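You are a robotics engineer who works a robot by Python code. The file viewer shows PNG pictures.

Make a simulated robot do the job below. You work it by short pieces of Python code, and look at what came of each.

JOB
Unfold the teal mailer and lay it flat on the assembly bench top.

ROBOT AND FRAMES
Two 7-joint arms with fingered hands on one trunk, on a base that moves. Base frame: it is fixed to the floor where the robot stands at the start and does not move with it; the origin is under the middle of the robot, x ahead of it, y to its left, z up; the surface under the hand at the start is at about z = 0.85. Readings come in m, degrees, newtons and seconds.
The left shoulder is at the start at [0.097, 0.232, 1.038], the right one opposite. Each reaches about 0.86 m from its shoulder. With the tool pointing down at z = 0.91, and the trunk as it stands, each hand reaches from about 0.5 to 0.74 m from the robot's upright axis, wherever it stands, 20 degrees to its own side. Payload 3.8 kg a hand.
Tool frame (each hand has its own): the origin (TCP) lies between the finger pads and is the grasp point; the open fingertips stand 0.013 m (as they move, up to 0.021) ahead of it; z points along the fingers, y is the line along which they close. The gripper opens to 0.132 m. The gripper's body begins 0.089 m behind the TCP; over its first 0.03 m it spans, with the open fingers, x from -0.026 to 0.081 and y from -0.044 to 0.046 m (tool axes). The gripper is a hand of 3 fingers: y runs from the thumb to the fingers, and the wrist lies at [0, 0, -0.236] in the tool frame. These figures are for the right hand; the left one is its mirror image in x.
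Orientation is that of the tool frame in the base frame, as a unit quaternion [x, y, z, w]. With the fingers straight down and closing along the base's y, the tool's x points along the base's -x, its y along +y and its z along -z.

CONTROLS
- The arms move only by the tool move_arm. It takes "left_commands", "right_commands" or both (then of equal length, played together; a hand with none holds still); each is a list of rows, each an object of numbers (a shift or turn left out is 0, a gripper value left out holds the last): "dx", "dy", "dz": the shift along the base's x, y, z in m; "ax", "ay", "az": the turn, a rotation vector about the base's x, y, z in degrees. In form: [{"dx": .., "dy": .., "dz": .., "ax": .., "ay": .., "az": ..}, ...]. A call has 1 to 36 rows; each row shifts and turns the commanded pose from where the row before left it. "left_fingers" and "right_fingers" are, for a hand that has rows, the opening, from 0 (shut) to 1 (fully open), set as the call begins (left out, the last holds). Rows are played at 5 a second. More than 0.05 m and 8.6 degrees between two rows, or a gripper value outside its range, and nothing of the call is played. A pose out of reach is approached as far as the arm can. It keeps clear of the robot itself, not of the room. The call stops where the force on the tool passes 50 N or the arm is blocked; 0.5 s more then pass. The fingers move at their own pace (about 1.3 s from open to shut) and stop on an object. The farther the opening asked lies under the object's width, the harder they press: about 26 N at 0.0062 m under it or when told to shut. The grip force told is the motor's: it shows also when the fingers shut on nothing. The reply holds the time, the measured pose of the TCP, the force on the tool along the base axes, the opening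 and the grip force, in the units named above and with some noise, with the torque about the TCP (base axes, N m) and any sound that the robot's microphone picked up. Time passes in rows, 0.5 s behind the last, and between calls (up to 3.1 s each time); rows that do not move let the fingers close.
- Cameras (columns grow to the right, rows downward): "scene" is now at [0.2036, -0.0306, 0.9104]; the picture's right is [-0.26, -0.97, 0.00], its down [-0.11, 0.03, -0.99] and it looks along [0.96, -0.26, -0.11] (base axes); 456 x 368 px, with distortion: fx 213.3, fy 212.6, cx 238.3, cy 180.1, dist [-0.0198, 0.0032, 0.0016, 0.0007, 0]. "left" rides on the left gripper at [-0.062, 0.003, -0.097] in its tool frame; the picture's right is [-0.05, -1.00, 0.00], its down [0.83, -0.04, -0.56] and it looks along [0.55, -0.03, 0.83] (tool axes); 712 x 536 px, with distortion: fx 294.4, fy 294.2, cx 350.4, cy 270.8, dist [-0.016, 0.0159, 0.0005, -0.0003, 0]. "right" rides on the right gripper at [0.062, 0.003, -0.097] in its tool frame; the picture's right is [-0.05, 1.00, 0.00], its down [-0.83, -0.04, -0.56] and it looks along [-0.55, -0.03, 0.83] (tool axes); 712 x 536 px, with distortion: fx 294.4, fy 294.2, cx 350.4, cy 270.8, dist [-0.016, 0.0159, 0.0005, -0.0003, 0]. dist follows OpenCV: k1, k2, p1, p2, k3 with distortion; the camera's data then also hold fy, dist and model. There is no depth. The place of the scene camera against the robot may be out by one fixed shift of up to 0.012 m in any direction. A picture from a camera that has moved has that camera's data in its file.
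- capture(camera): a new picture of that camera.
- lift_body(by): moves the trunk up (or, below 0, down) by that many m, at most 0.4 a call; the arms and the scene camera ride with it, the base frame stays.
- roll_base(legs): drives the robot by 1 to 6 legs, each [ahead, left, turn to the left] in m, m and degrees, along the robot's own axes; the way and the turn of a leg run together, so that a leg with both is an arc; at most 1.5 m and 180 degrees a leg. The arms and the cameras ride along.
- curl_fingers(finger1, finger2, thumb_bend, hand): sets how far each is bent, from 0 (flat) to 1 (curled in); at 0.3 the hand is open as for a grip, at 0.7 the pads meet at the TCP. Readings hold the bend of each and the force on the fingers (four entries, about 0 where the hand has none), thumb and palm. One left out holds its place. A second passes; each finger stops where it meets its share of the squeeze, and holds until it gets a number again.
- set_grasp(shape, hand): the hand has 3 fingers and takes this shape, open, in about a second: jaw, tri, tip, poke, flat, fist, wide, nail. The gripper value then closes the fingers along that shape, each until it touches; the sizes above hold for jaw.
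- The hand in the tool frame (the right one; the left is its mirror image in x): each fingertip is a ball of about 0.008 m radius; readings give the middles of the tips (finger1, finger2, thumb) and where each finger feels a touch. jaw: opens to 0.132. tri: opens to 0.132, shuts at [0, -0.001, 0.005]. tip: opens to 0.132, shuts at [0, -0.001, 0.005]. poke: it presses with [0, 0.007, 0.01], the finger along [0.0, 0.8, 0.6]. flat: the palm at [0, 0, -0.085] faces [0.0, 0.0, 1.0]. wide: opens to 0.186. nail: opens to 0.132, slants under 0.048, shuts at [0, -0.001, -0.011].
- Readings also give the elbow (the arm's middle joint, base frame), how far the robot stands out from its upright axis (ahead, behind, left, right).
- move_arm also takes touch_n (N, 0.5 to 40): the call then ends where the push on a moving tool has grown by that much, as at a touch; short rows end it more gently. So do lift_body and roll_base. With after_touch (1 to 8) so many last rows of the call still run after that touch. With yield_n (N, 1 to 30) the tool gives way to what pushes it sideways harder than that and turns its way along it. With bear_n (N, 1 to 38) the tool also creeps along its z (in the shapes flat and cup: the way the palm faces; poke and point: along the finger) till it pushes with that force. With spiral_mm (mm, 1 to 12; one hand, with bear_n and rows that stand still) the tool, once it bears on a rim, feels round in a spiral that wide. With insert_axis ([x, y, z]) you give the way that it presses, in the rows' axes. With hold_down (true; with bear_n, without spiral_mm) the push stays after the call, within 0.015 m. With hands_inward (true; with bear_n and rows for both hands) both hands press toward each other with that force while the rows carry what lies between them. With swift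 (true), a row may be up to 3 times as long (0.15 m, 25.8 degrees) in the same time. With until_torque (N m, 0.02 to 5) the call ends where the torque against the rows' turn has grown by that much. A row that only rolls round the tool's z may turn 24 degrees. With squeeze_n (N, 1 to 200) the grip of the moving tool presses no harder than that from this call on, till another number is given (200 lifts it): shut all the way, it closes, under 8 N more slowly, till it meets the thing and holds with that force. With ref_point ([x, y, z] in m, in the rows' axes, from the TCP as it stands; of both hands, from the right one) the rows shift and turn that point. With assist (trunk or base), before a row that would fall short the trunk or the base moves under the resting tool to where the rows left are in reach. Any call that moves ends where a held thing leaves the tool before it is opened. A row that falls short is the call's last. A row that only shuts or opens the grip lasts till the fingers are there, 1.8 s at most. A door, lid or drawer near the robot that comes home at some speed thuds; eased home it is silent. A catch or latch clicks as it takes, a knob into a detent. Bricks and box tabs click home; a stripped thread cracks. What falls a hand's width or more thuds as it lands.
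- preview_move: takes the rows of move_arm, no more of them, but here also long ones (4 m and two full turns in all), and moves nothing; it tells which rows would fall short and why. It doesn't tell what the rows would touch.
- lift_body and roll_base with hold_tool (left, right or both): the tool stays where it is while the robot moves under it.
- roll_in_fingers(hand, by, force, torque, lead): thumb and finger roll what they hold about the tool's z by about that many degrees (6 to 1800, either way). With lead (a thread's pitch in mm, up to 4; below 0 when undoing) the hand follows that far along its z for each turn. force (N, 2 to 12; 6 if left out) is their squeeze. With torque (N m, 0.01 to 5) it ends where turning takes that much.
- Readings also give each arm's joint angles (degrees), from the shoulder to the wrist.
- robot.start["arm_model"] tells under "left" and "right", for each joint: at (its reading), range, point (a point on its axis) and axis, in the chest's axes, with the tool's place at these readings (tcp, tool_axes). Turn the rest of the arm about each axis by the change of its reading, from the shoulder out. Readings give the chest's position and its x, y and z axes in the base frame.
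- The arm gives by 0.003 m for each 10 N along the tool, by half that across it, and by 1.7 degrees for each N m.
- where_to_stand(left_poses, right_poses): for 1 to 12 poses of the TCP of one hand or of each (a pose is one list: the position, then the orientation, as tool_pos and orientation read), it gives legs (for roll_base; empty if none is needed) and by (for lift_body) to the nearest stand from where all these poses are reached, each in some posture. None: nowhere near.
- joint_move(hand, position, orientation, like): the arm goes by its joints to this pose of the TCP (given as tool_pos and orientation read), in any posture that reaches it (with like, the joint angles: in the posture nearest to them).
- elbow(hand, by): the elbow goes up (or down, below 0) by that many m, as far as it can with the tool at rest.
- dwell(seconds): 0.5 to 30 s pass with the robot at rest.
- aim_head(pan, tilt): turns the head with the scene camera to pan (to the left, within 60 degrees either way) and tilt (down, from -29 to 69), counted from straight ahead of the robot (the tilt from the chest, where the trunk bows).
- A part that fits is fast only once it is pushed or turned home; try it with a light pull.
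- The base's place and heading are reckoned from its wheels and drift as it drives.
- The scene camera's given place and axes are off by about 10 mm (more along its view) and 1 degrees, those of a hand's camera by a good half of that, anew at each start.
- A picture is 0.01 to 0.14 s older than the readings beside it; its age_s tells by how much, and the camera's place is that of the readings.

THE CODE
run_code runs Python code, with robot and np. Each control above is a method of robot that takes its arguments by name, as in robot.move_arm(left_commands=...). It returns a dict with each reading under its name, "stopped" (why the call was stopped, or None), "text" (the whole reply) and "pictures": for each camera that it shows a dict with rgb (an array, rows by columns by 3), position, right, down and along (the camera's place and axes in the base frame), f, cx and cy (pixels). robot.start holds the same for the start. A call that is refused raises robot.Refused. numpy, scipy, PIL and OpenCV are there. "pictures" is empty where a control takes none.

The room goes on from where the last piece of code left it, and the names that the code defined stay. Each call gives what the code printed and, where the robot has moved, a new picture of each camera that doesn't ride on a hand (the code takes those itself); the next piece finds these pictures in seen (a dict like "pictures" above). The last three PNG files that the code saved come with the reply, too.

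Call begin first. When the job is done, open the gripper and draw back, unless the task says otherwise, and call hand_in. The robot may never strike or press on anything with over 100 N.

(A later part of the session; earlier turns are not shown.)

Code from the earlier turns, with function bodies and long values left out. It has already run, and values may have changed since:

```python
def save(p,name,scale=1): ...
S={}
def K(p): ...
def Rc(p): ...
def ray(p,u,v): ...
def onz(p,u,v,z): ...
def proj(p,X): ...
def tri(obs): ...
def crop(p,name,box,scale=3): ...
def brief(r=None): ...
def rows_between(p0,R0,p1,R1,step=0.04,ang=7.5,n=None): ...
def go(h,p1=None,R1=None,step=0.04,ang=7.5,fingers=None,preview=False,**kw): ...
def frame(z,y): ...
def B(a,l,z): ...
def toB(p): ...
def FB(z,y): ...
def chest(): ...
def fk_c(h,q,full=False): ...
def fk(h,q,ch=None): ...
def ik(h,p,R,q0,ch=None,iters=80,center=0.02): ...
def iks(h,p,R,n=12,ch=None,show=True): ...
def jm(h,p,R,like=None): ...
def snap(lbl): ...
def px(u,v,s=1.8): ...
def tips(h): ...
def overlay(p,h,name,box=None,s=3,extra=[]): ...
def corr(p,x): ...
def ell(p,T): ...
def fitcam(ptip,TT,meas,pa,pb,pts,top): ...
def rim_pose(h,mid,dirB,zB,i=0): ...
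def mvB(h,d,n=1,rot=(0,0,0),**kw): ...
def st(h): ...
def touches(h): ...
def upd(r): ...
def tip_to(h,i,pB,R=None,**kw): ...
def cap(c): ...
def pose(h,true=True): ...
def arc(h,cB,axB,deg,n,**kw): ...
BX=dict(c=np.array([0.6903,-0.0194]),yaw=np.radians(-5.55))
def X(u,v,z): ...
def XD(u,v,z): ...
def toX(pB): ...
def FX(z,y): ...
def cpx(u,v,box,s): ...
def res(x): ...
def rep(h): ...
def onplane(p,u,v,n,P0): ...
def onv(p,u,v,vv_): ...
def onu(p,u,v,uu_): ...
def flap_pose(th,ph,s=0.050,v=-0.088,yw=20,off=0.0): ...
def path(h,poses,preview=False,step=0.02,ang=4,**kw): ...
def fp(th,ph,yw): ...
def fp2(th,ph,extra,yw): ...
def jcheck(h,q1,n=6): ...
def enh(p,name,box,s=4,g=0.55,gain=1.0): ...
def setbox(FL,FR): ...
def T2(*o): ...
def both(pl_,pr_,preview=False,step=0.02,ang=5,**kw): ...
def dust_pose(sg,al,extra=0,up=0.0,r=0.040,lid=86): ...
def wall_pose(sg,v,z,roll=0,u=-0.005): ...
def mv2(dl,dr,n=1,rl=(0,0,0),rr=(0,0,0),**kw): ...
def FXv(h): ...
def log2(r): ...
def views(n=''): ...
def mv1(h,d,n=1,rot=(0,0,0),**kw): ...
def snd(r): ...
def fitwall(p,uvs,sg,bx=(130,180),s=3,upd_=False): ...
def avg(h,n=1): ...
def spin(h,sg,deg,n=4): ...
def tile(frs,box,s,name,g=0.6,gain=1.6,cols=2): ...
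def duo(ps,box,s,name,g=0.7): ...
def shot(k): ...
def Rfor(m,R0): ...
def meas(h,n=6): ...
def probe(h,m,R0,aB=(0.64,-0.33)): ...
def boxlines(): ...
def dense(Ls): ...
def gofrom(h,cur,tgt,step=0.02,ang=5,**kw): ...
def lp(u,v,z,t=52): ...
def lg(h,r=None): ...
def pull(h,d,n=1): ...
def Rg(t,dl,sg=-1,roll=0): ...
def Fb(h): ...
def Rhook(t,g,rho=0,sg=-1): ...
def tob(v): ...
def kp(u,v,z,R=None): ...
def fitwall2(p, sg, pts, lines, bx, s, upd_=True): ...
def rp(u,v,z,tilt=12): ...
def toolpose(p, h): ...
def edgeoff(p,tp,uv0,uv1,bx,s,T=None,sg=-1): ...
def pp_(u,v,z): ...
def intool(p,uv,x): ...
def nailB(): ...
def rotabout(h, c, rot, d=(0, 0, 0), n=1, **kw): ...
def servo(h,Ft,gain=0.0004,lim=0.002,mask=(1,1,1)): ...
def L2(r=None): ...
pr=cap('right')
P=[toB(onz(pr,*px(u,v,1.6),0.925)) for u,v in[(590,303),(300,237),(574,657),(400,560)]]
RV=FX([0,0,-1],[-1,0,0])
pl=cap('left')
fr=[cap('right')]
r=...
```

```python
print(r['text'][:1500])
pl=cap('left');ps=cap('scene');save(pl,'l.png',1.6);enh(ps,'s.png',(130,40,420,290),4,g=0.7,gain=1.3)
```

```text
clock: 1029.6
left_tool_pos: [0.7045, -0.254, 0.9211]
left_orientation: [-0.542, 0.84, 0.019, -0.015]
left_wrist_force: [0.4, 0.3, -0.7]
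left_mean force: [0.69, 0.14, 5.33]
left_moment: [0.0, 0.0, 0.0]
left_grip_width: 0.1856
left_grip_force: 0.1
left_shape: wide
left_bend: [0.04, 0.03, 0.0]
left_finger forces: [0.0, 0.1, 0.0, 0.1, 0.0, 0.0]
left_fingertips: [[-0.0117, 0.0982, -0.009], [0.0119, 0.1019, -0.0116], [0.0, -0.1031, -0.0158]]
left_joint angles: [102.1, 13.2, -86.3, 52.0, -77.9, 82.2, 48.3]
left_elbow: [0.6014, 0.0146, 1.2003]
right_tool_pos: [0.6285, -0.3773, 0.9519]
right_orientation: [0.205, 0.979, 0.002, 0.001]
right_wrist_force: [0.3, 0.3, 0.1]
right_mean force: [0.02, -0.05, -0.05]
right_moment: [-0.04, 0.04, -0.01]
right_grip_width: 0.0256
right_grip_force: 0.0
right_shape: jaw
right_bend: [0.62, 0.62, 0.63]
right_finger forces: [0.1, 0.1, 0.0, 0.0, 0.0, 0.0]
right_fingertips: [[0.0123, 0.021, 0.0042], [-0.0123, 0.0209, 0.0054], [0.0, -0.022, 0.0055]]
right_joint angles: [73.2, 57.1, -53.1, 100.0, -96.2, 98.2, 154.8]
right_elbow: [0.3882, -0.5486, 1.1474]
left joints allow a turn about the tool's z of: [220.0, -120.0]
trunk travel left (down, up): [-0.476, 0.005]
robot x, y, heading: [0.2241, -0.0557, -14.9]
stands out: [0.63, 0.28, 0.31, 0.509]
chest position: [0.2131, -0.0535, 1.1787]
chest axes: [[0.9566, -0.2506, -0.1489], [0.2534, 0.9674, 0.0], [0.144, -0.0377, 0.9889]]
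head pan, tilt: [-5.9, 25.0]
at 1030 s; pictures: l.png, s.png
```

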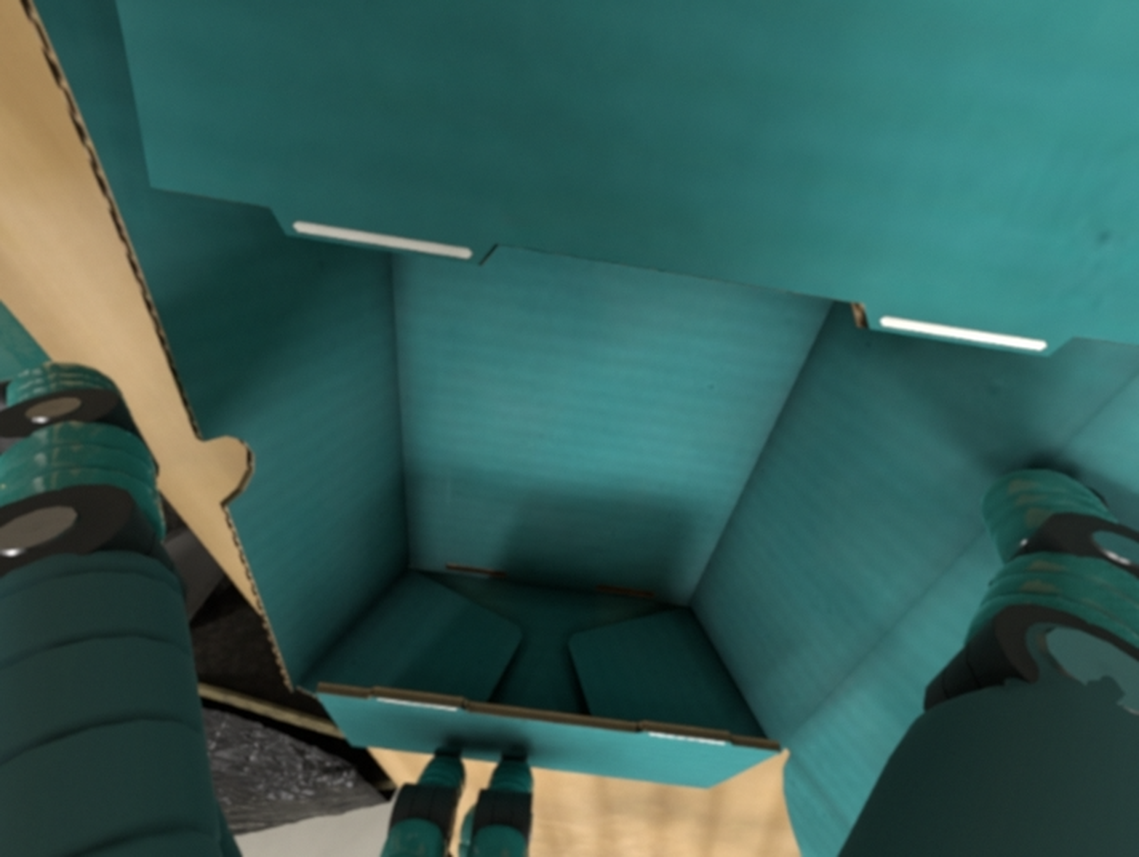

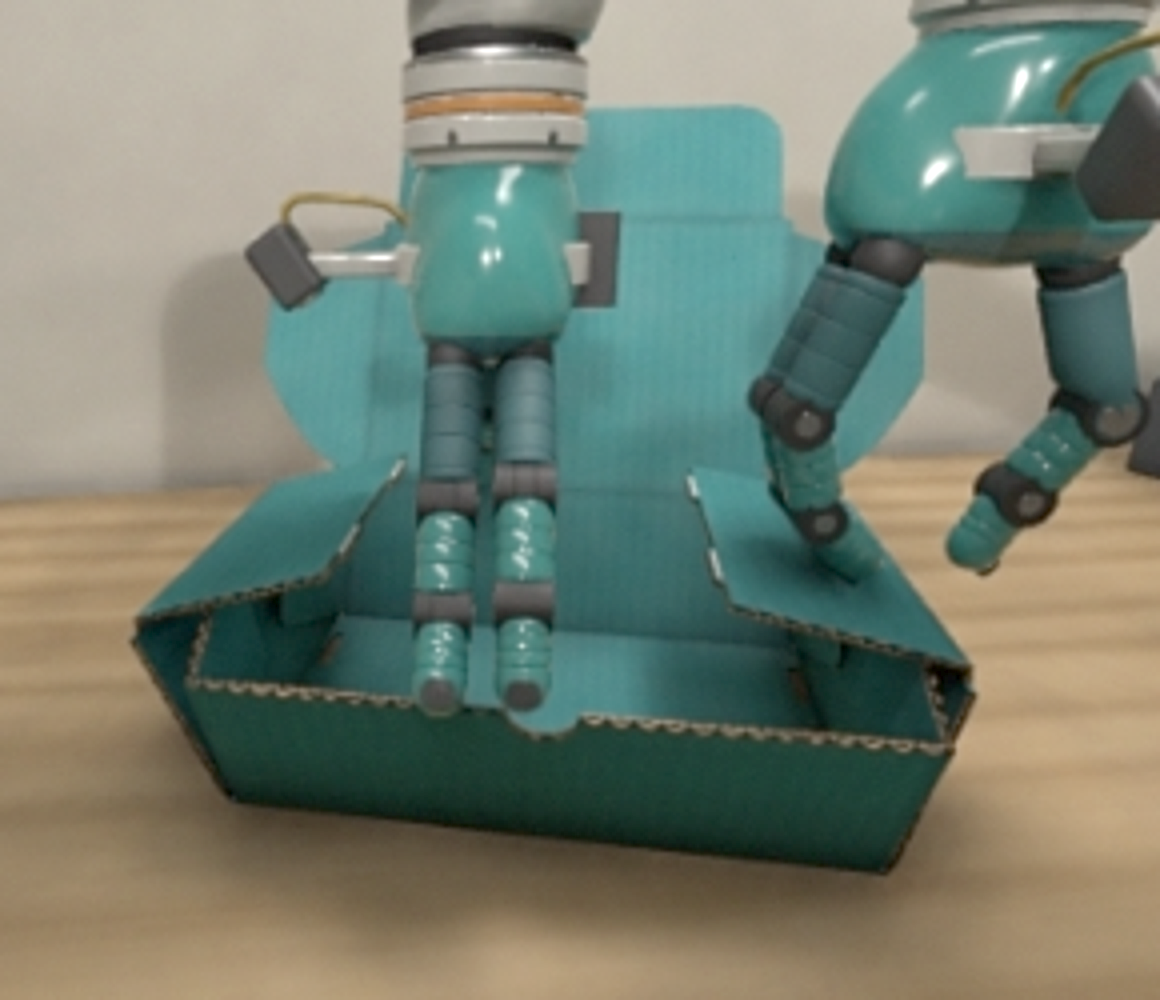

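```python
r=mv1('right',(0,-0.03,0.07),n=3)
r=mv1('left',(-0.01,0,0.03),n=2);lg('left')
r=upd(robot.move_arm(left_commands=[{}]*6,left_fingers=0.15));lg('left',r)
r=mv1('left',(-0.04,0.0,0.08),n=3)
upd(robot.set_grasp(shape='jaw',hand='left'));upd(robot.move_arm(left_commands=[{}]*5,left_fingers=0.2))
path('left',[wall_pose(1,0.13,1.05,u=-0.03)])
path('right',[wall_pose(-1,0.13,1.05,u=-0.03)])
pl=cap('left');pr=cap('right');ps=cap('scene');save(pl,'l.png',1.6);save(pr,'r.png',1.6);enh(ps,'s.png',(130,40,420,290),4,g=0.7,gain=1.3)
```

```text
l F [-0.2  0.  -0.2] ff [0.1, 0.1, 0.0, 0.0, 0.0, 0.0] w 0.1856 tc-T(box mm) [None, None, None]  
l F [ 0.1  0.1 -0.1] ff [0.0, 0.1, 0.0, 0.0, 0.0, 0.0] w 0.028 tc-T(box mm) [None, None, None]  []
  err [-0.0006  0.0001  0.0039] aerr 0.3 [114.8, 38.2, -88.8, 77.5, -67.9, 85.2, 141.9]
left stop None B [0.732  0.0348 1.0584] F [ 0.3 -0.8  0.3] ff [0.1, 0.1, 0.0, 0.1, 0.0, 0.0] w 0.0278 {}
  err [-0.0006 -0.0001  0.0015] aerr 0.5 [87.5, 64.8, -57.3, 100.5, -82.9, 101.9, 155.3]
right stop None B [ 0.6935 -0.2228  1.0561] F [-0.2 -0.1  0.5] ff [0.0, 0.0, 0.0, 0.0, 0.0, 0.0] w 0.0256 {}
at 1048 s; pictures: scene, l.png, r.png, s.png
```

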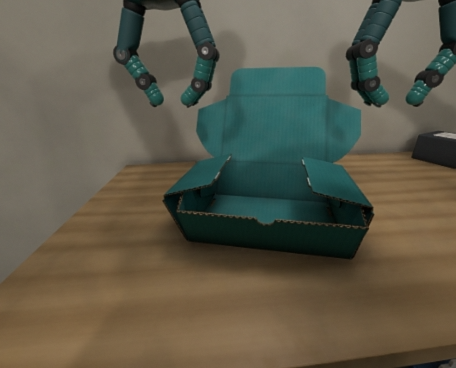

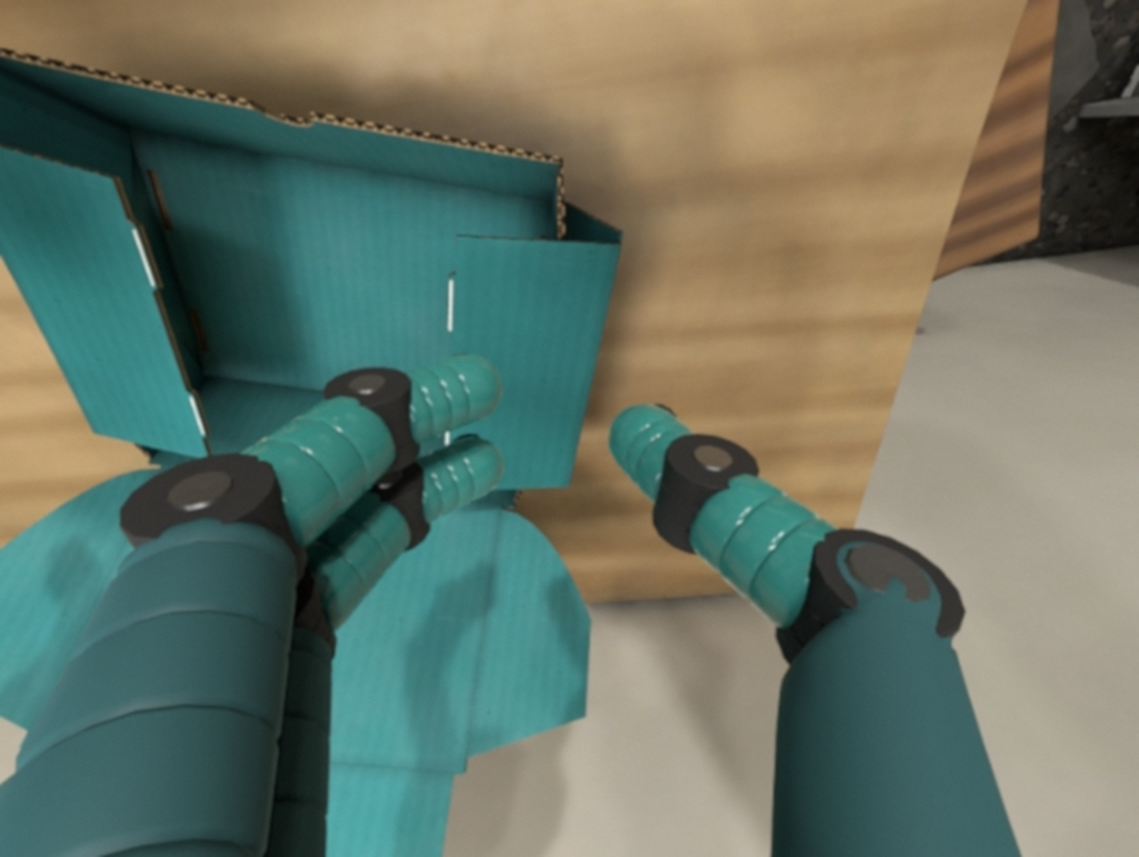

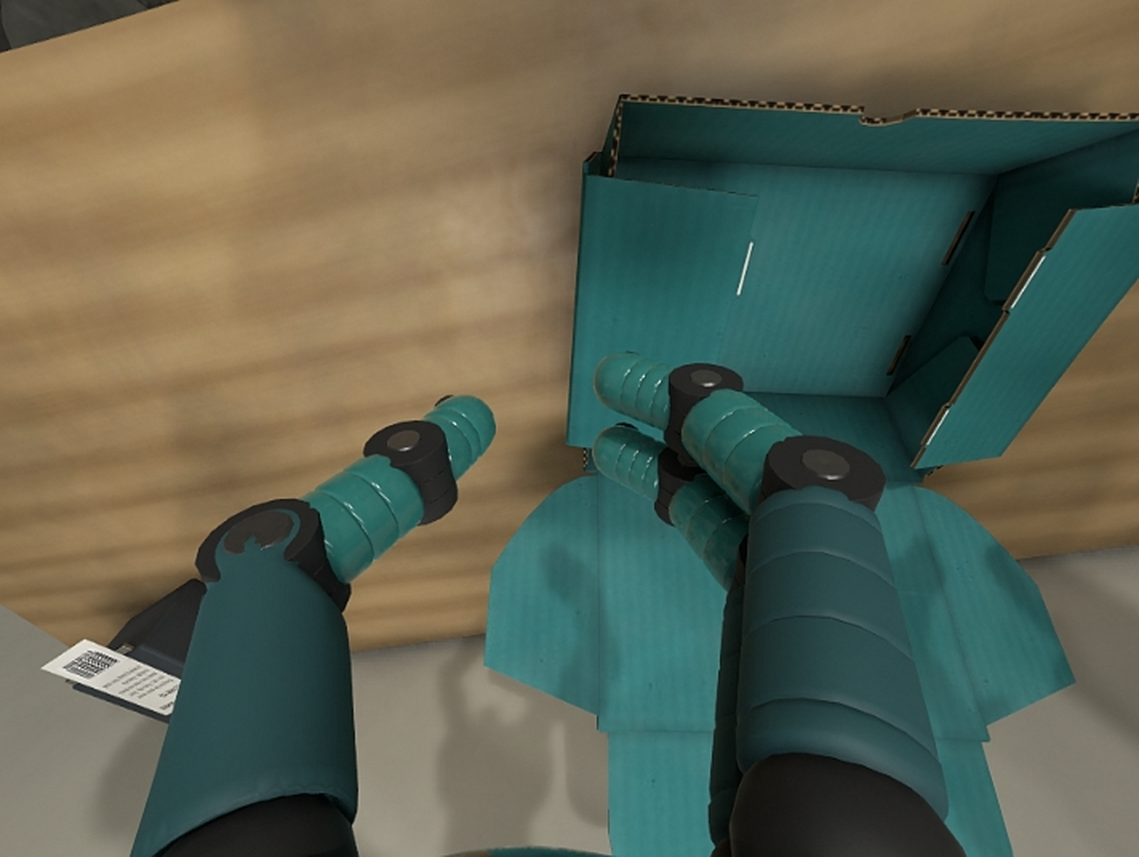

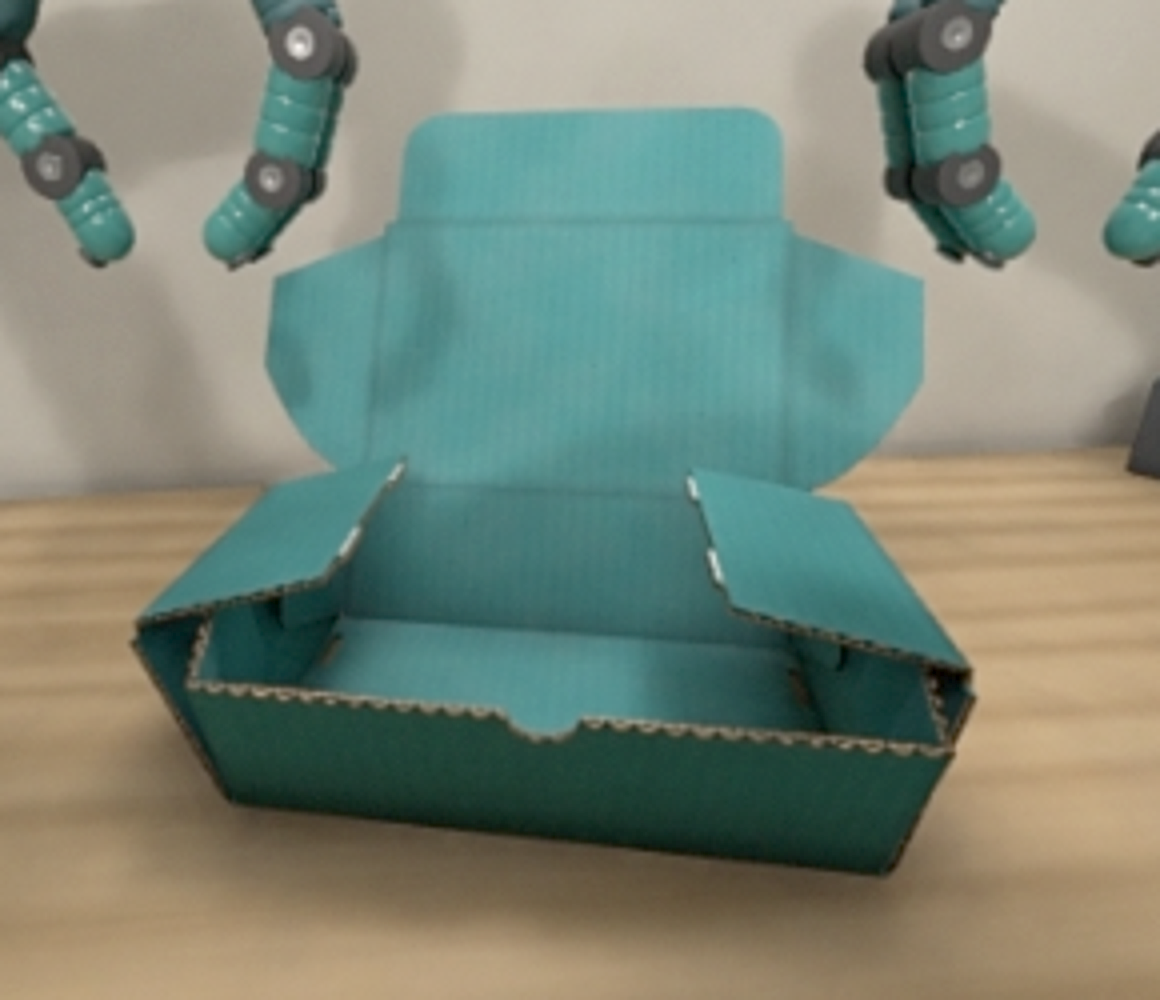

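```python
fl=[toB(onz(pr,*px(997,175,1.6),0.8522)),toB(onz(pr,*px(887,397,1.6),0.8522)),toB(onz(pl,*px(132,133,1.6),0.8522)),toB(onz(pl,*px(203,377,1.6),0.8522))]
print(np.round(fl,4))
c=np.mean(fl,0)[:2];dv=(fl[0]+fl[1]-fl[2]-fl[3])[:2];du=(fl[1]+fl[3]-fl[0]-fl[2])[:2]
print(c,np.degrees(np.arctan2(-dv[0],dv[1])),np.degrees(np.arctan2(du[1],du[0])),np.linalg.norm(dv)/2,np.linalg.norm(du)/2)
BX.update(c=c,yaw=np.arctan2(-dv[0],dv[1]))
T2((pl,118,178,1.6),(pr,756,195,1.6));T2((pl,457,237,1.6),(pr,1071,210,1.6))
T2((pl,313,116,1.6),(pr,917,112,1.6));T2((pl,571,486,1.6),(pr,1001,455,1.6));T2((pl,92,433,1.6),(pr,567,446,1.6))
T2((pl,585,716,1.6),(pr,1074,682,1.6));T2((pl,466,771,1.6),(pr,989,741,1.6))
sc=lambda u,v:(ps,u+130*4,v+40*4,4)
T2((pl,622,233,1.6),sc(137,625));T2((pr,585,172,1.6),sc(972,672));T2((pl,562,160,1.6),sc(188,685));T2((pr,621,96,1.6),sc(952,748))
```

```text
[[ 0.705   0.029   0.8522]
 [ 0.847  -0.005   0.8522]
 [ 0.6474 -0.1862  0.8522]
 [ 0.7884 -0.2275  0.8522]]
[ 0.747  -0.0974] -14.874427761603279 -14.906508354007633 0.22643970657100512 0.14644105090983317
[-0.0677 -0.054   0.9404] [[0.4, 1.3], [0.2, -1.3]]
[-0.0668  0.0784  0.9405] [[0.0, -0.6], [-0.2, 0.6]]
[-0.0991  0.0137  0.9159] [[0.2, 0.9], [0.4, -1.0]]
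[0.0738 0.1487 0.9215] [[0.0, -0.9], [0.2, 0.9]]
[ 0.0727 -0.1254  0.931 ] [[-0.2, 2.1], [-0.0, -1.9]]
[0.1643 0.1706 1.0142] [[-0.0, -0.5], [0.4, 0.6]]
[0.1765 0.1084 1.0418] [[-0.1, 0.6], [-0.2, -0.4]]
[-0.0748  0.1464  0.9267] [[-2.4, 1.0], [-1.4, 0.2]]
[-0.07   -0.1246  0.9293] [[1.6, 1.1], [1.2, 0.4]]
[-0.0987  0.1168  0.9205] [[-1.4, 0.6], [-0.8, 0.2]]
[-0.0975 -0.1115  0.9203] [[1.7, 1.3], [1.3, 0.5]]
at 1048 s; pictures: none, as the robot has not moved
```

```python
upd(robot.move_arm(left_commands=[{}]*4,right_commands=[{}]*4,left_fingers=0.88,right_fingers=0.88))
TF=np.array([0,0.066,0.005])
def side_pose(sg,v,z,roll=0,u=0.0):
    r=np.radians(roll);R=FX([0,sg*np.sin(r),-np.cos(r)],[0,-sg,0]);return B(*X(u,sg*v,z))-R.apply(TF),R
r=both([side_pose(1,0.062,1.0),side_pose(1,0.062,0.926)],[side_pose(-1,0.038,1.0),side_pose(-1,0.038,0.926)],touch_n=3)
rep('left');rep('right')
pl=cap('left');pr=cap('right');save(pl,'l.png',1.3);save(pr,'r.png',1.3)
```

```text
err [ 0.0018  0.0009 -0.001 ] aerr 0.2 [102.9, 27.3, -92.9, 62.0, -74.9, 76.7, 128.2]
left stop None B [0.7808 0.0273 0.9284] F [-1.1  0.1  0.2] ff [0.0, 0.1, 0.0, 0.0, 0.0, 0.0] w 0.1167 {}
  err [ 0.0003 -0.001   0.0021] aerr 0.3 [78.5, 56.3, -63.7, 94.8, -94.1, 90.9, 158.9]
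right stop None B [ 0.7219 -0.1994  0.9312] F [ 0.3 -0.2  0.5] ff [0.0, 0.0, 0.0, 0.0, 0.0, 0.1] w 0.1154 {}
  tips [[-0.0108, 0.0629, 0.9237], [0.0139, 0.0635, 0.9239], [0.0022, 0.1972, 0.926]] touch []
  tips [[-0.0123, -0.0392, 0.928], [0.0118, -0.0386, 0.9281], [0.0007, -0.1721, 0.9293]] touch []
at 1057 s; pictures: scene, l.png, r.png
```

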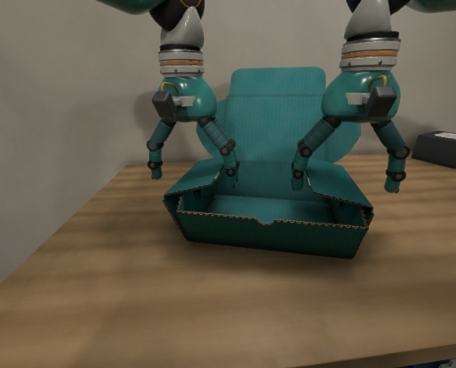

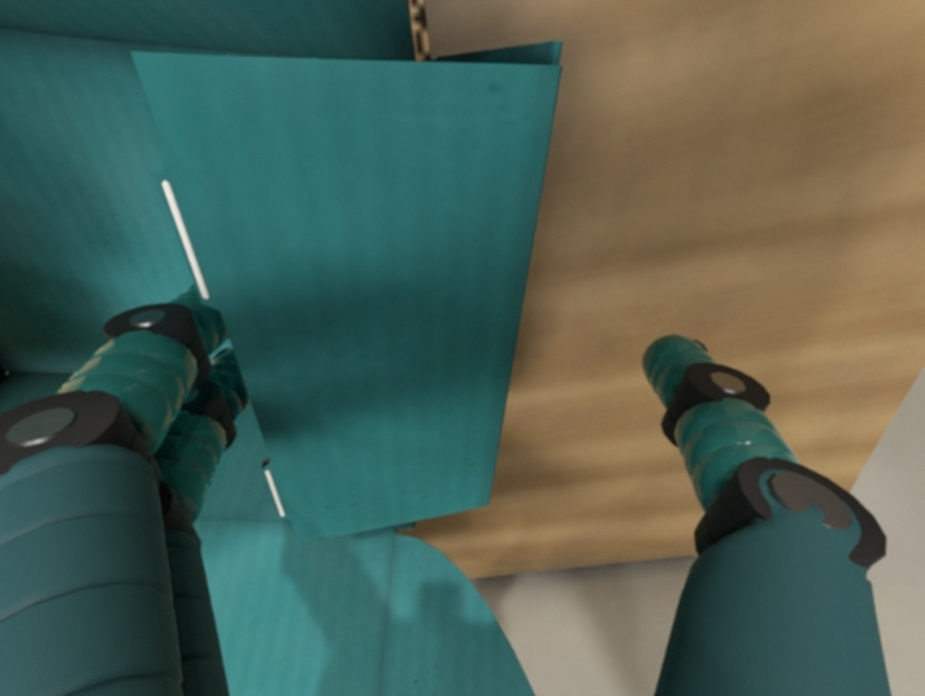

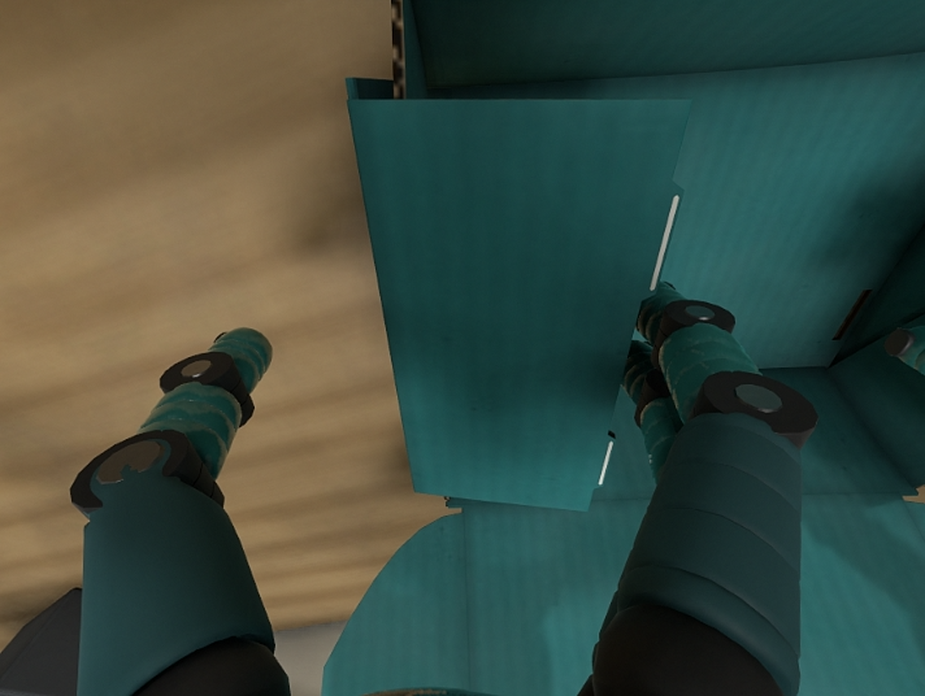

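```python
BX0=dict(c=BX['c'].copy(),yaw=BX['yaw']);cT=np.array([0.705,-0.06]);yT=0.0
def edge(sg,s):
    rad,a0,a1=(0.097,112.8,45.8) if sg>0 else (0.1088,124.7,40.7)
    a=np.radians(a0+(a1-a0)*s);return 0.116+rad*np.cos(a),0.851+rad*np.sin(a)
def stage(ss,ws):
    A=[];Bq=[]
    for s,w in zip(ss,ws):
        BX.update(c=BX0['c']+(cT-BX0['c'])*w,yaw=BX0['yaw']+(yT-BX0['yaw'])*w)
        for sg,Lq in((1,A),(-1,Bq)):
            v,z=edge(sg,s);Lq.append(side_pose(sg,v-0.009,z-0.013))
    return A,Bq
A,Bq=stage([0,0.06,0.15,0.25,0.35,0.45],[0,0,0.1,0.25,0.4,0.55])
r=both(A,Bq,step=0.006,ang=2)
lg('left',r);lg('right')
pl=cap('left');pr=cap('right');save(pl,'l.png',1.3);save(pr,'r.png',1.3)
```

```text
err [ 0.0017 -0.003  -0.0004] aerr 0.3 [102.9, 44.1, -94.4, 83.5, -76.6, 73.7, 140.7]
left stop None B [0.7465 0.1043 0.9389] F [ 0.   0.2 -0.8] ff [0.3, 0.2, 0.0, 0.0, 0.0, 0.0] w 0.1168 {}
  err [-0.0005  0.0013 -0.0024] aerr 0.4 [76.0, 65.7, -61.2, 100.0, -91.4, 90.8, 147.3]
right stop None B [ 0.705  -0.2544  0.9493] F [ 0.6  0.5 -0.7] ff [0.4, 0.1, 0.0, 0.1, 0.0, 0.0] w 0.1158 {}
l F [ 0.   0.1 -0. ] ff [0.3, 0.2, 0.0, 0.0, 0.0, 0.0] w 0.1168 tc-T(box mm) [None, None, None]  []
r F [ 0.1 -0.1 -0. ] ff [0.4, 0.1, 0.0, 0.1, 0.0, 0.0] w 0.1158 tc-T(box mm) [[-0.2, -5.8, 7.9], None, None]
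at 1061 s; pictures: scene, l.png, r.png
```

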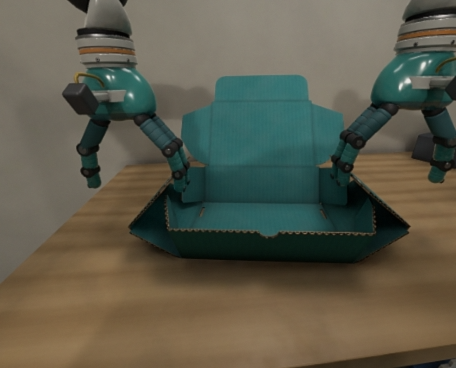

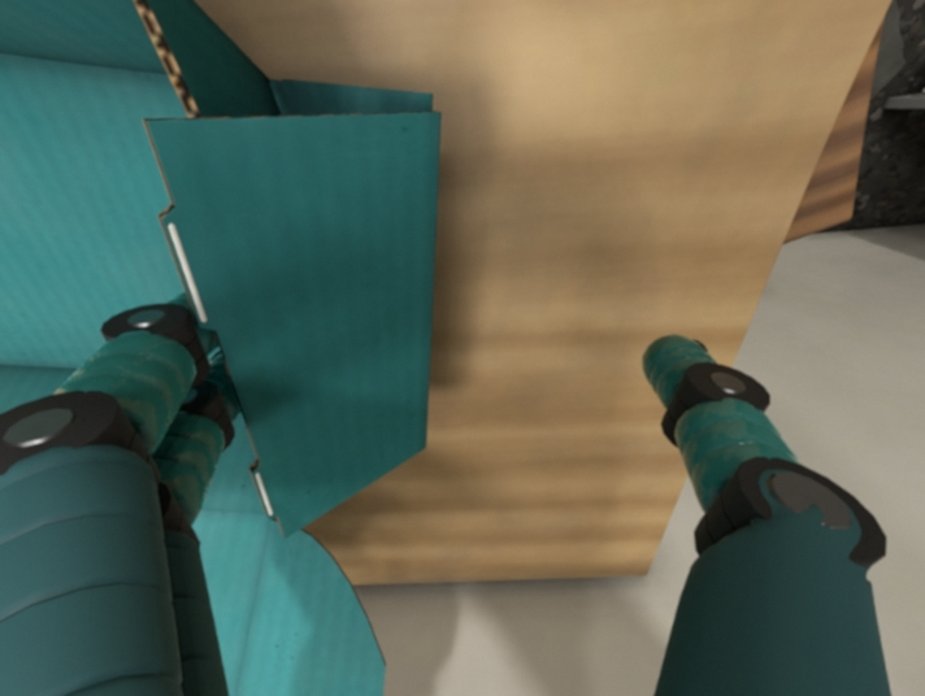

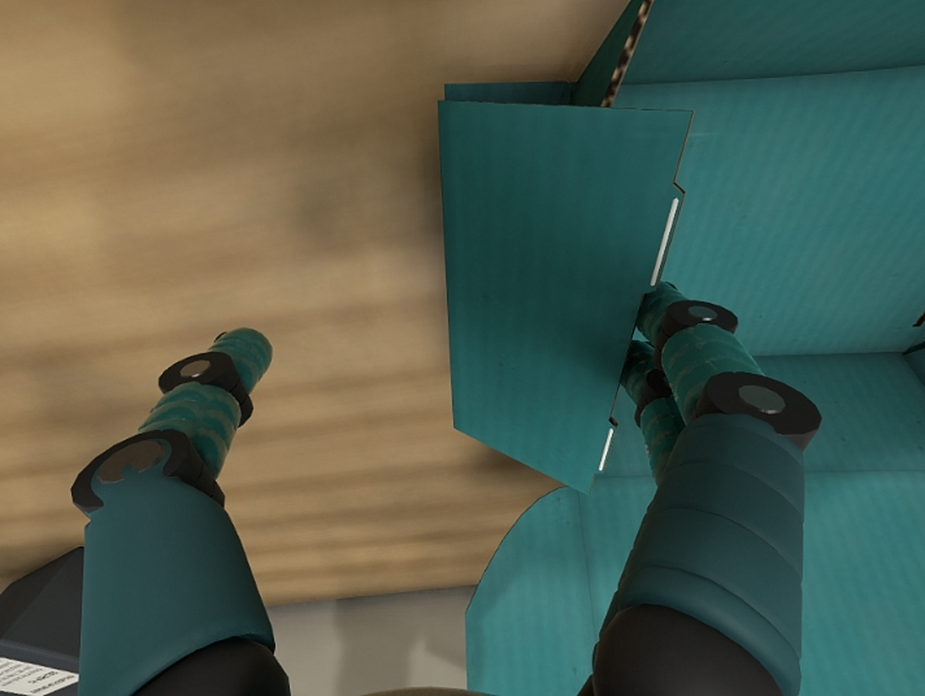

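```python
A,Bq=stage([0.55,0.65,0.75,0.85,0.93,1.0],[0.7,0.85,1,1,1,1])
r=both(A,Bq,step=0.006,ang=2)
lg('left',r);lg('right')
pl=cap('left');pr=cap('right');ps=cap('scene');save(pl,'l.png',1.3);save(pr,'r.png',1.3);enh(ps,'s.png',(20,60,456,320),3,g=0.7,gain=1.3)
```

```text
err [ 0.     -0.0004  0.0016] aerr 0.2 [101.0, 58.0, -98.6, 99.0, -79.9, 68.2, 148.4]
left stop None B [0.7037 0.1821 0.9142] F [ 0.3 -0.7 -0.5] ff [0.2, 0.4, 0.0, 0.0, 0.1, 0.0] w 0.1168 {}
  err [ 0.0013 -0.0006  0.0011] aerr 0.2 [71.2, 71.2, -62.7, 97.0, -92.1, 85.5, 131.1]
right stop None B [ 0.7073 -0.3159  0.9143] F [-0.1  1.   0.7] ff [0.3, 0.1, 0.0, 0.0, 0.2, 0.0] w 0.1164 {}
l F [ 0.   0.1 -0. ] ff [0.2, 0.4, 0.0, 0.0, 0.1, 0.0] w 0.1168 tc-T(box mm) [None, [0.2, 6.1, -2.1], None]  []
r F [ 0.1 -0.1 -0. ] ff [0.3, 0.1, 0.0, 0.0, 0.2, 0.0] w 0.1164 tc-T(box mm) [None, None, None]
at 1066 s; pictures: scene, l.png, r.png, s.png
```

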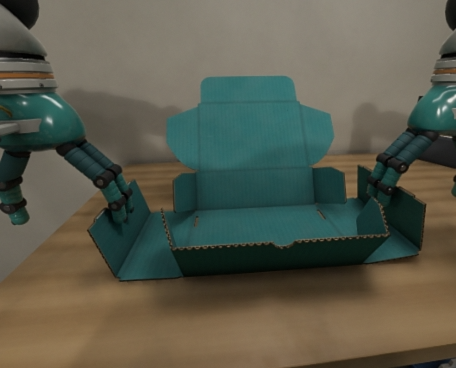

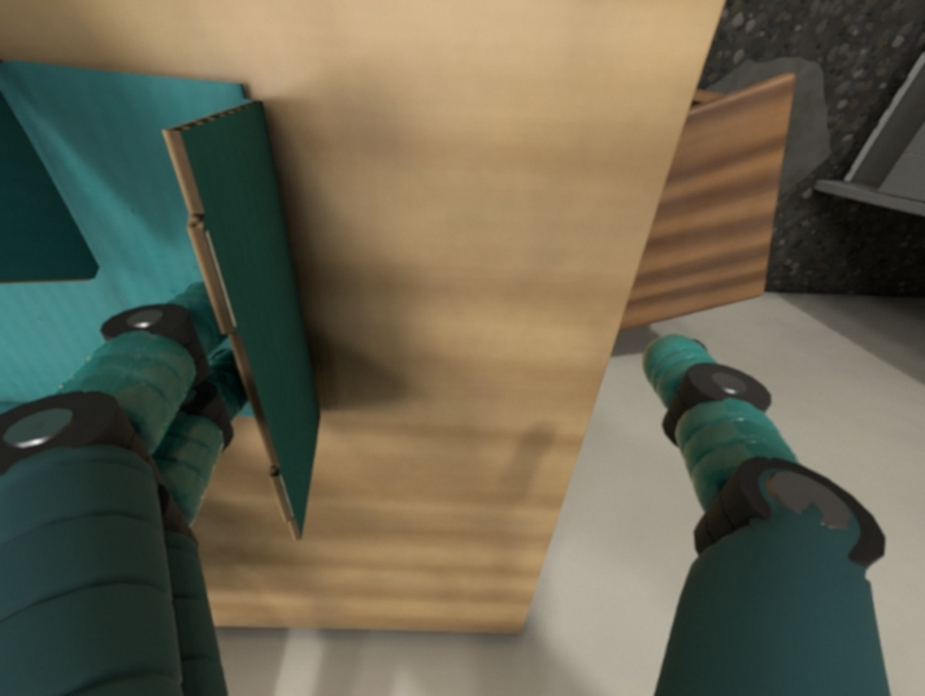

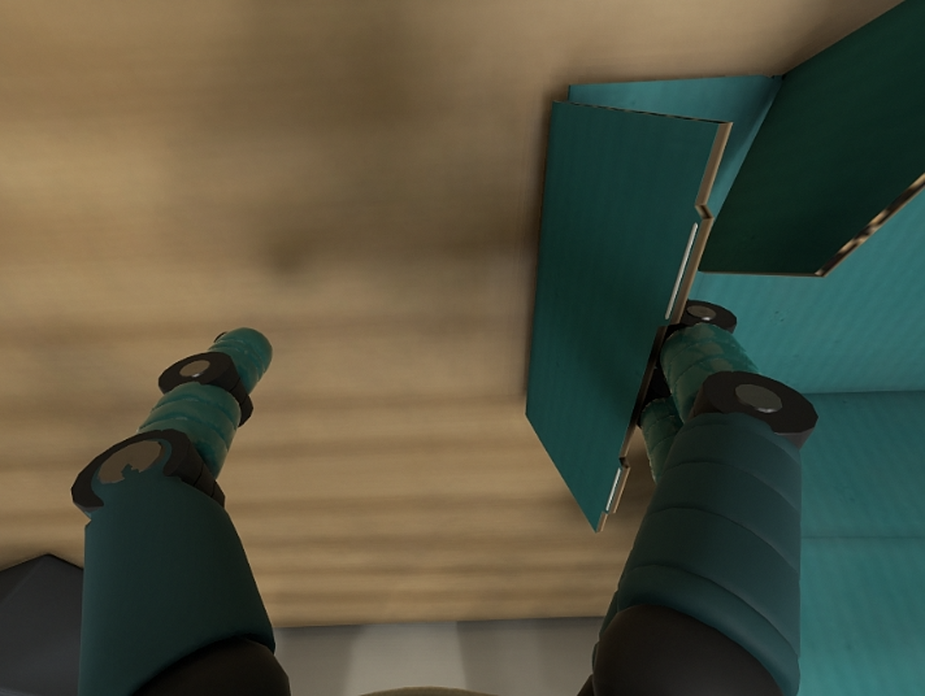

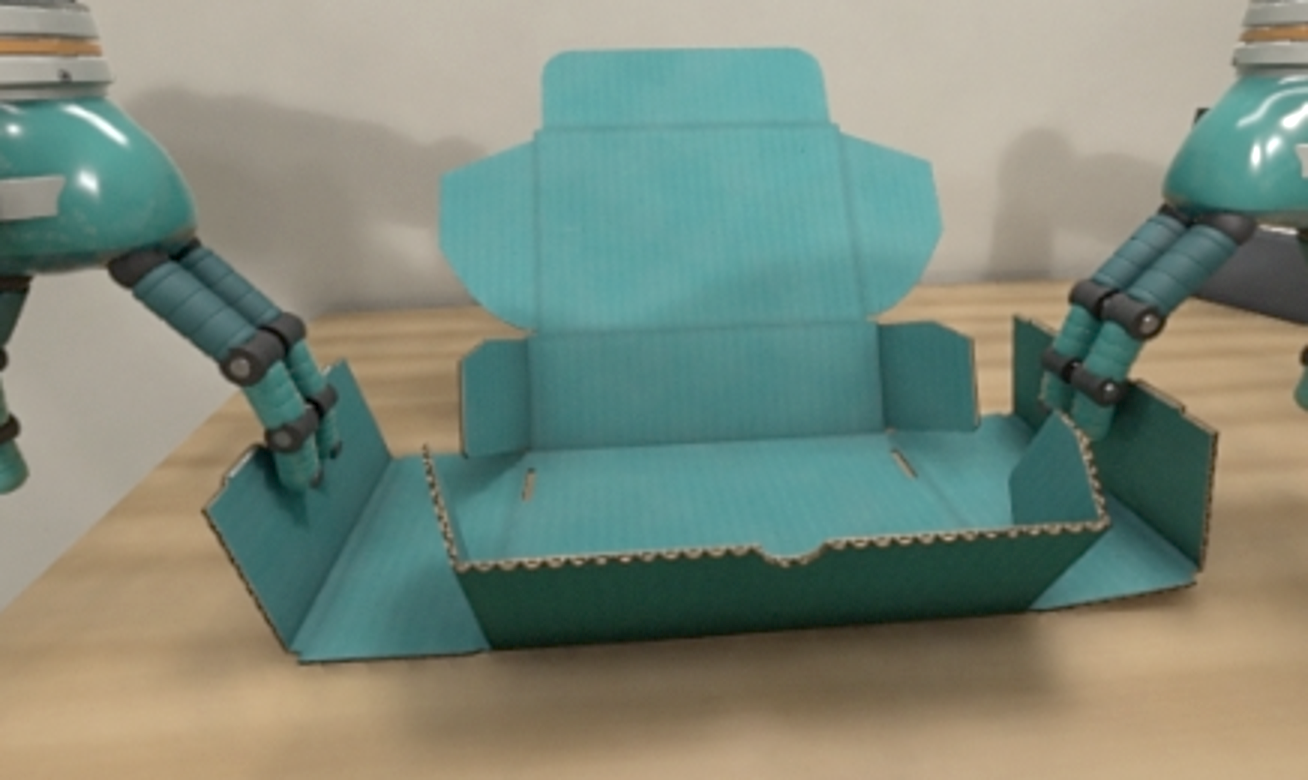

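```python
a=toB(onz(pl,*px(243,84,1.3),0.8525));b=toB(onz(pr,*px(569,86,1.3),0.855));b2=toB(onz(pr,*px(782,76,1.3),0.8525))
print(a,b,b2,np.linalg.norm(a-b));setbox(a,b);print(toX(a),toX(b),toX(b2));rep('left');rep('right')
def arcpt(beta,s=0.052,vc=0.199):
    b=np.radians(beta);return vc+s*np.cos(b)-0.0095*np.sin(b),0.8525+s*np.sin(b)+0.0095*np.cos(b)
A=[side_pose(1,*arcpt(b),roll=r_) for b,r_ in[(70,2),(55,4),(40,6),(25,8),(12,8),(4,8)]]
Bq=[side_pose(-1,*arcpt(b),roll=r_) for b,r_ in[(80,2),(60,4),(42,6),(26,8),(12,8),(4,8)]]
r=both(A,Bq,step=0.005,ang=2,preview=True)
```

```text
[0.6403 0.1089 0.8525] [ 0.6361 -0.2703  0.855 ] [ 0.637  -0.1962  0.8525] 0.37929054441902954
box [ 0.7137 -0.0815] -0.6295094183844183 L 0.37928230526309004
[-0.0755  0.1896  0.8525] [-0.0755 -0.1896  0.855 ] [-0.0754 -0.1155  0.8525]
  tips [[-0.0227, 0.1955, 0.9083], [0.0008, 0.1955, 0.9093], [-0.0118, 0.3295, 0.9099]] touch [None, [0.001, 0.2016, 0.9071], None]
  tips [[-0.0177, -0.1685, 0.9107], [0.0059, -0.1683, 0.9101], [-0.004, -0.3019, 0.9113]] touch []
23 every row is in reach
left fingertips at the last pose, as now bent (base frame): [[0.723, -0.014, 0.865], [0.746, -0.02, 0.865], [0.769, 0.111, 0.885]]
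right fingertips at the last pose, as now bent (base frame): [[0.592, -0.497, 0.865], [0.615, -0.504, 0.866], [0.569, -0.628, 0.885]]
at 1066 s; pictures: scene
```

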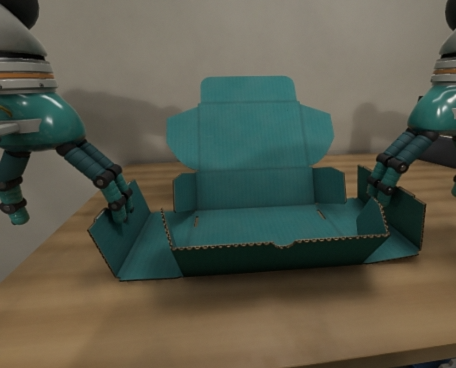

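```python
A=[side_pose(1,*arcpt(b),roll=r_) for b,r_ in[(80,0),(75,2),(58,4),(42,6),(26,8),(12,8),(3,8)]]
Bq=[side_pose(-1,*arcpt(b),roll=r_) for b,r_ in[(92,0),(77,2),(58,4),(42,6),(26,8),(12,8),(3,8)]]
r=both(A,Bq,step=0.005,ang=2)
lg('left',r);lg('right')
pl=cap('left');pr=cap('right');ps=cap('scene');save(pl,'l.png',1.3);save(pr,'r.png',1.3);enh(ps,'s.png',(0,60,456,320),3,g=0.7,gain=1.3)
```

```text
err [-0.0007  0.0016  0.0015] aerr 0.4 [98.7, 57.0, -102.7, 95.4, -86.1, 70.1, 146.3]
left stop None B [0.7158 0.2351 0.879 ] F [0.  0.2 0.3] ff [0.0, 0.8, 0.1, 0.0, 0.0, 0.1] w 0.1168 {}
  err [-0.0008  0.0001  0.0007] aerr 0.5 [67.7, 73.3, -65.5, 91.3, -98.4, 84.0, 124.5]
right stop None B [ 0.7107 -0.3958  0.8783] F [-0.1 -0.8  0.9] ff [1.0, 0.0, 0.1, 0.1, 0.0, 0.1] w 0.1163 {}
l F [ 0.   0.1 -0. ] ff [0.0, 0.8, 0.1, 0.0, 0.0, 0.1] w 0.1168 tc-T(box mm) [None, [-1.9, -4.4, -8.1], None]  []
r F [ 0.1 -0.1 -0. ] ff [1.0, 0.0, 0.1, 0.1, 0.0, 0.1] w 0.1163 tc-T(box mm) [[3.0, 4.3, -7.0], None, None]
at 1071 s; pictures: scene, l.png, r.png, s.png
```

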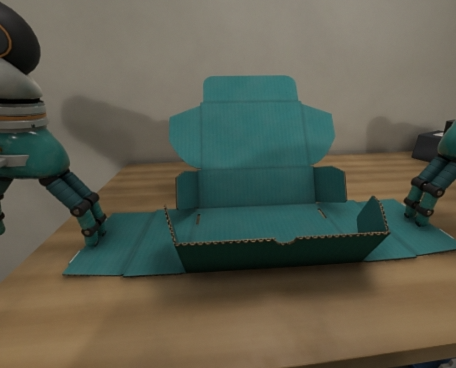

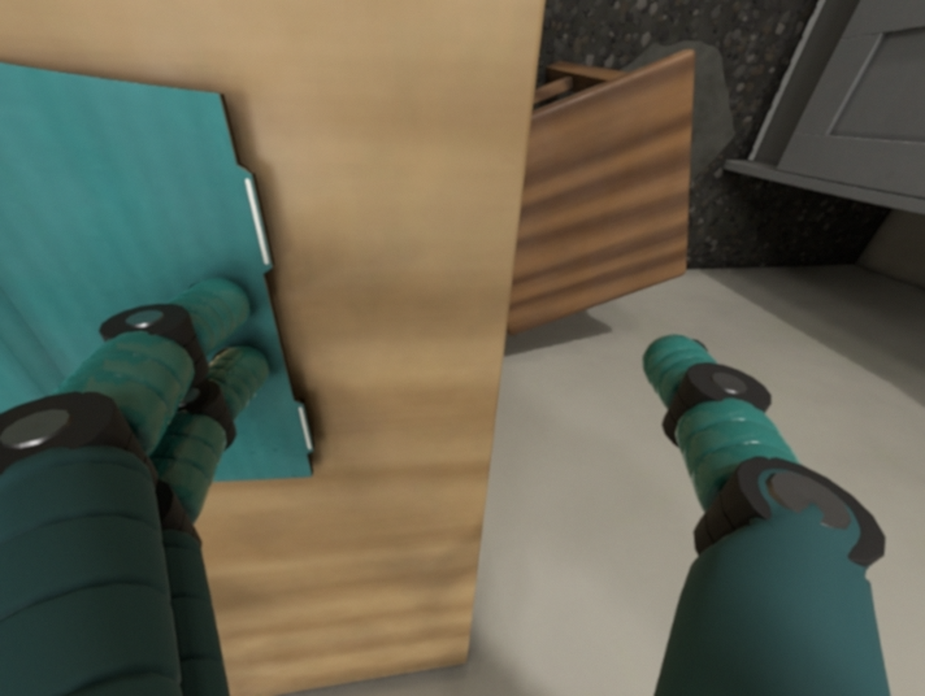

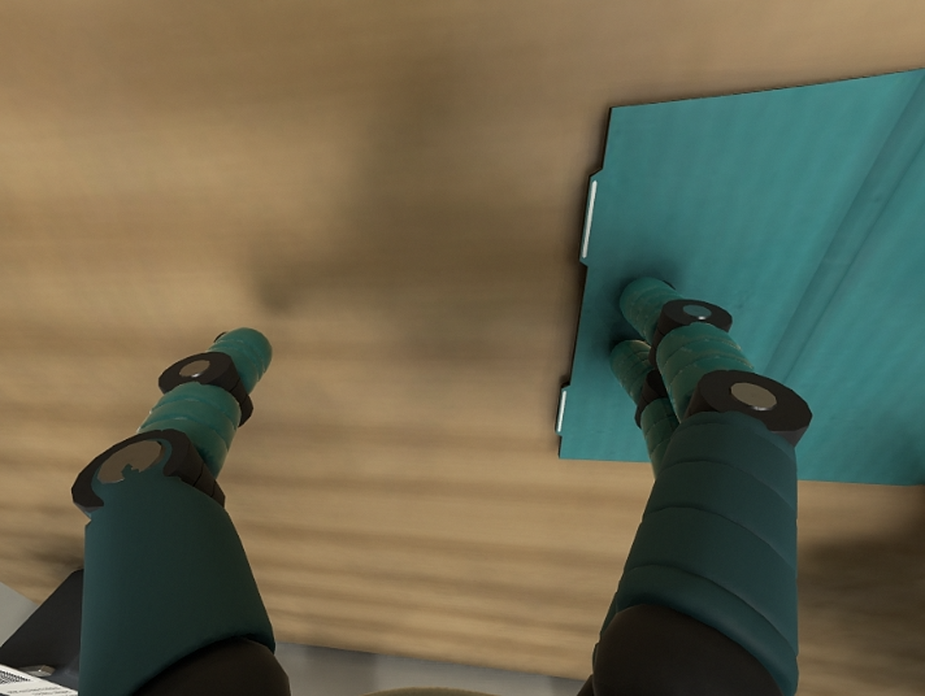

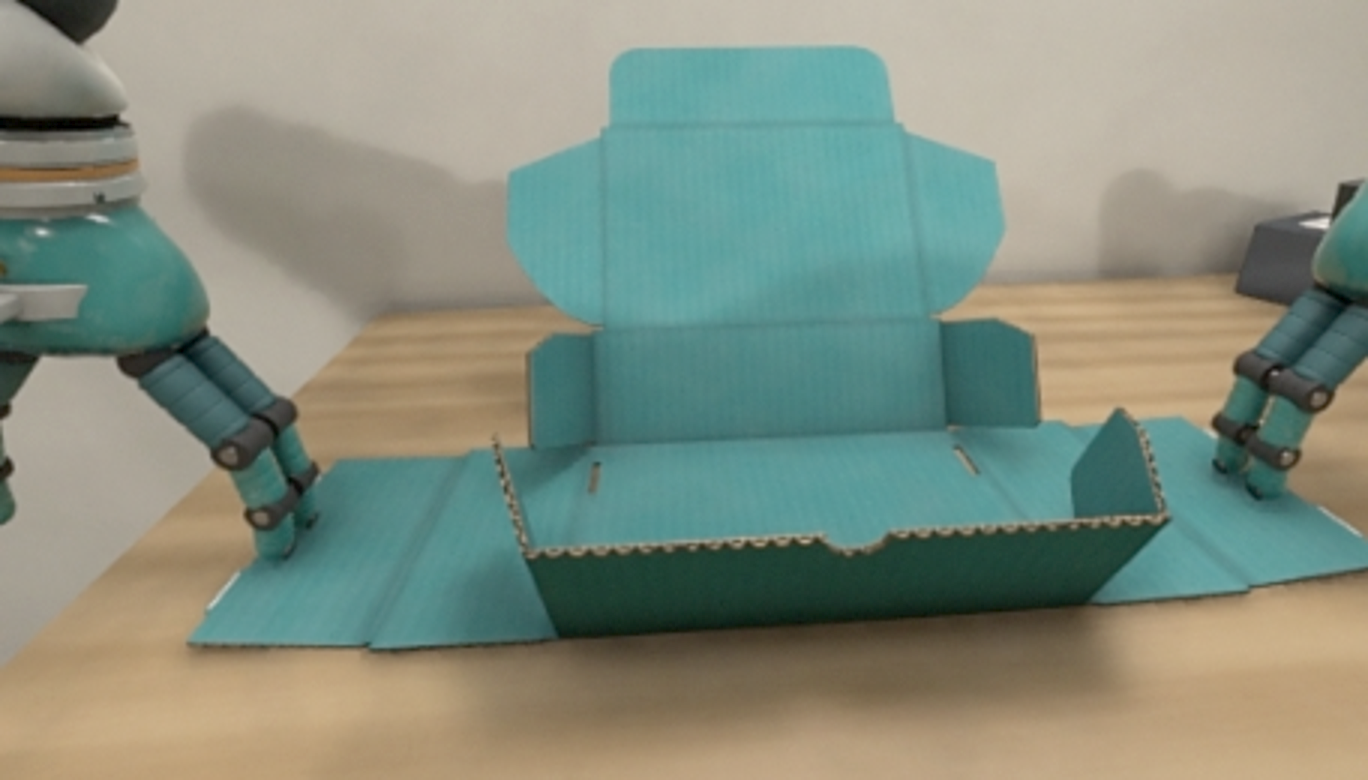

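```python
r=mv2((0,0,-0.004),(0,0,-0.004));lg('left',r);lg('right')
r=upd(robot.dwell(seconds=20));lg('left',r);lg('right')
r=mv2((0,-0.01,0.04),(0,0.01,0.04),n=6);r=mv2((0,0.0,0.09),(0,0,0.09),n=5)
ps0=cap('scene');upd(robot.dwell(seconds=10));ps=cap('scene')
tile([ps0,ps],(0,130,456,310),2.8,'s.png',g=0.7,gain=1.3,cols=1)
```

```text
l F [-0.2  0.4  3.5] ff [2.7, 0.5, 0.0, 0.0, 0.0, 0.0] w 0.1164 tc-T(box mm) [[-0.5, -3.8, -8.0], [-2.6, -4.8, -9.2], None]  []
r F [ 0.5 -0.1  1.6] ff [0.0, 1.5, 0.0, 0.1, 0.1, 0.0] w 0.1149 tc-T(box mm) [None, [2.1, 4.1, -8.1], None]  
l F [-0.1  0.5  3.1] ff [4.2, 0.0, 0.1, 0.0, 0.0, 0.0] w 0.1167 tc-T(box mm) [[-1.7, -4.7, -8.5], None, None]  []
r F [-0.  -0.2  1.2] ff [0.0, 1.1, 0.0, 0.0, 0.1, 0.1] w 0.1149 tc-T(box mm) [None, [2.6, 4.7, -8.1], None]
at 1105 s; pictures: scene, s.png
```

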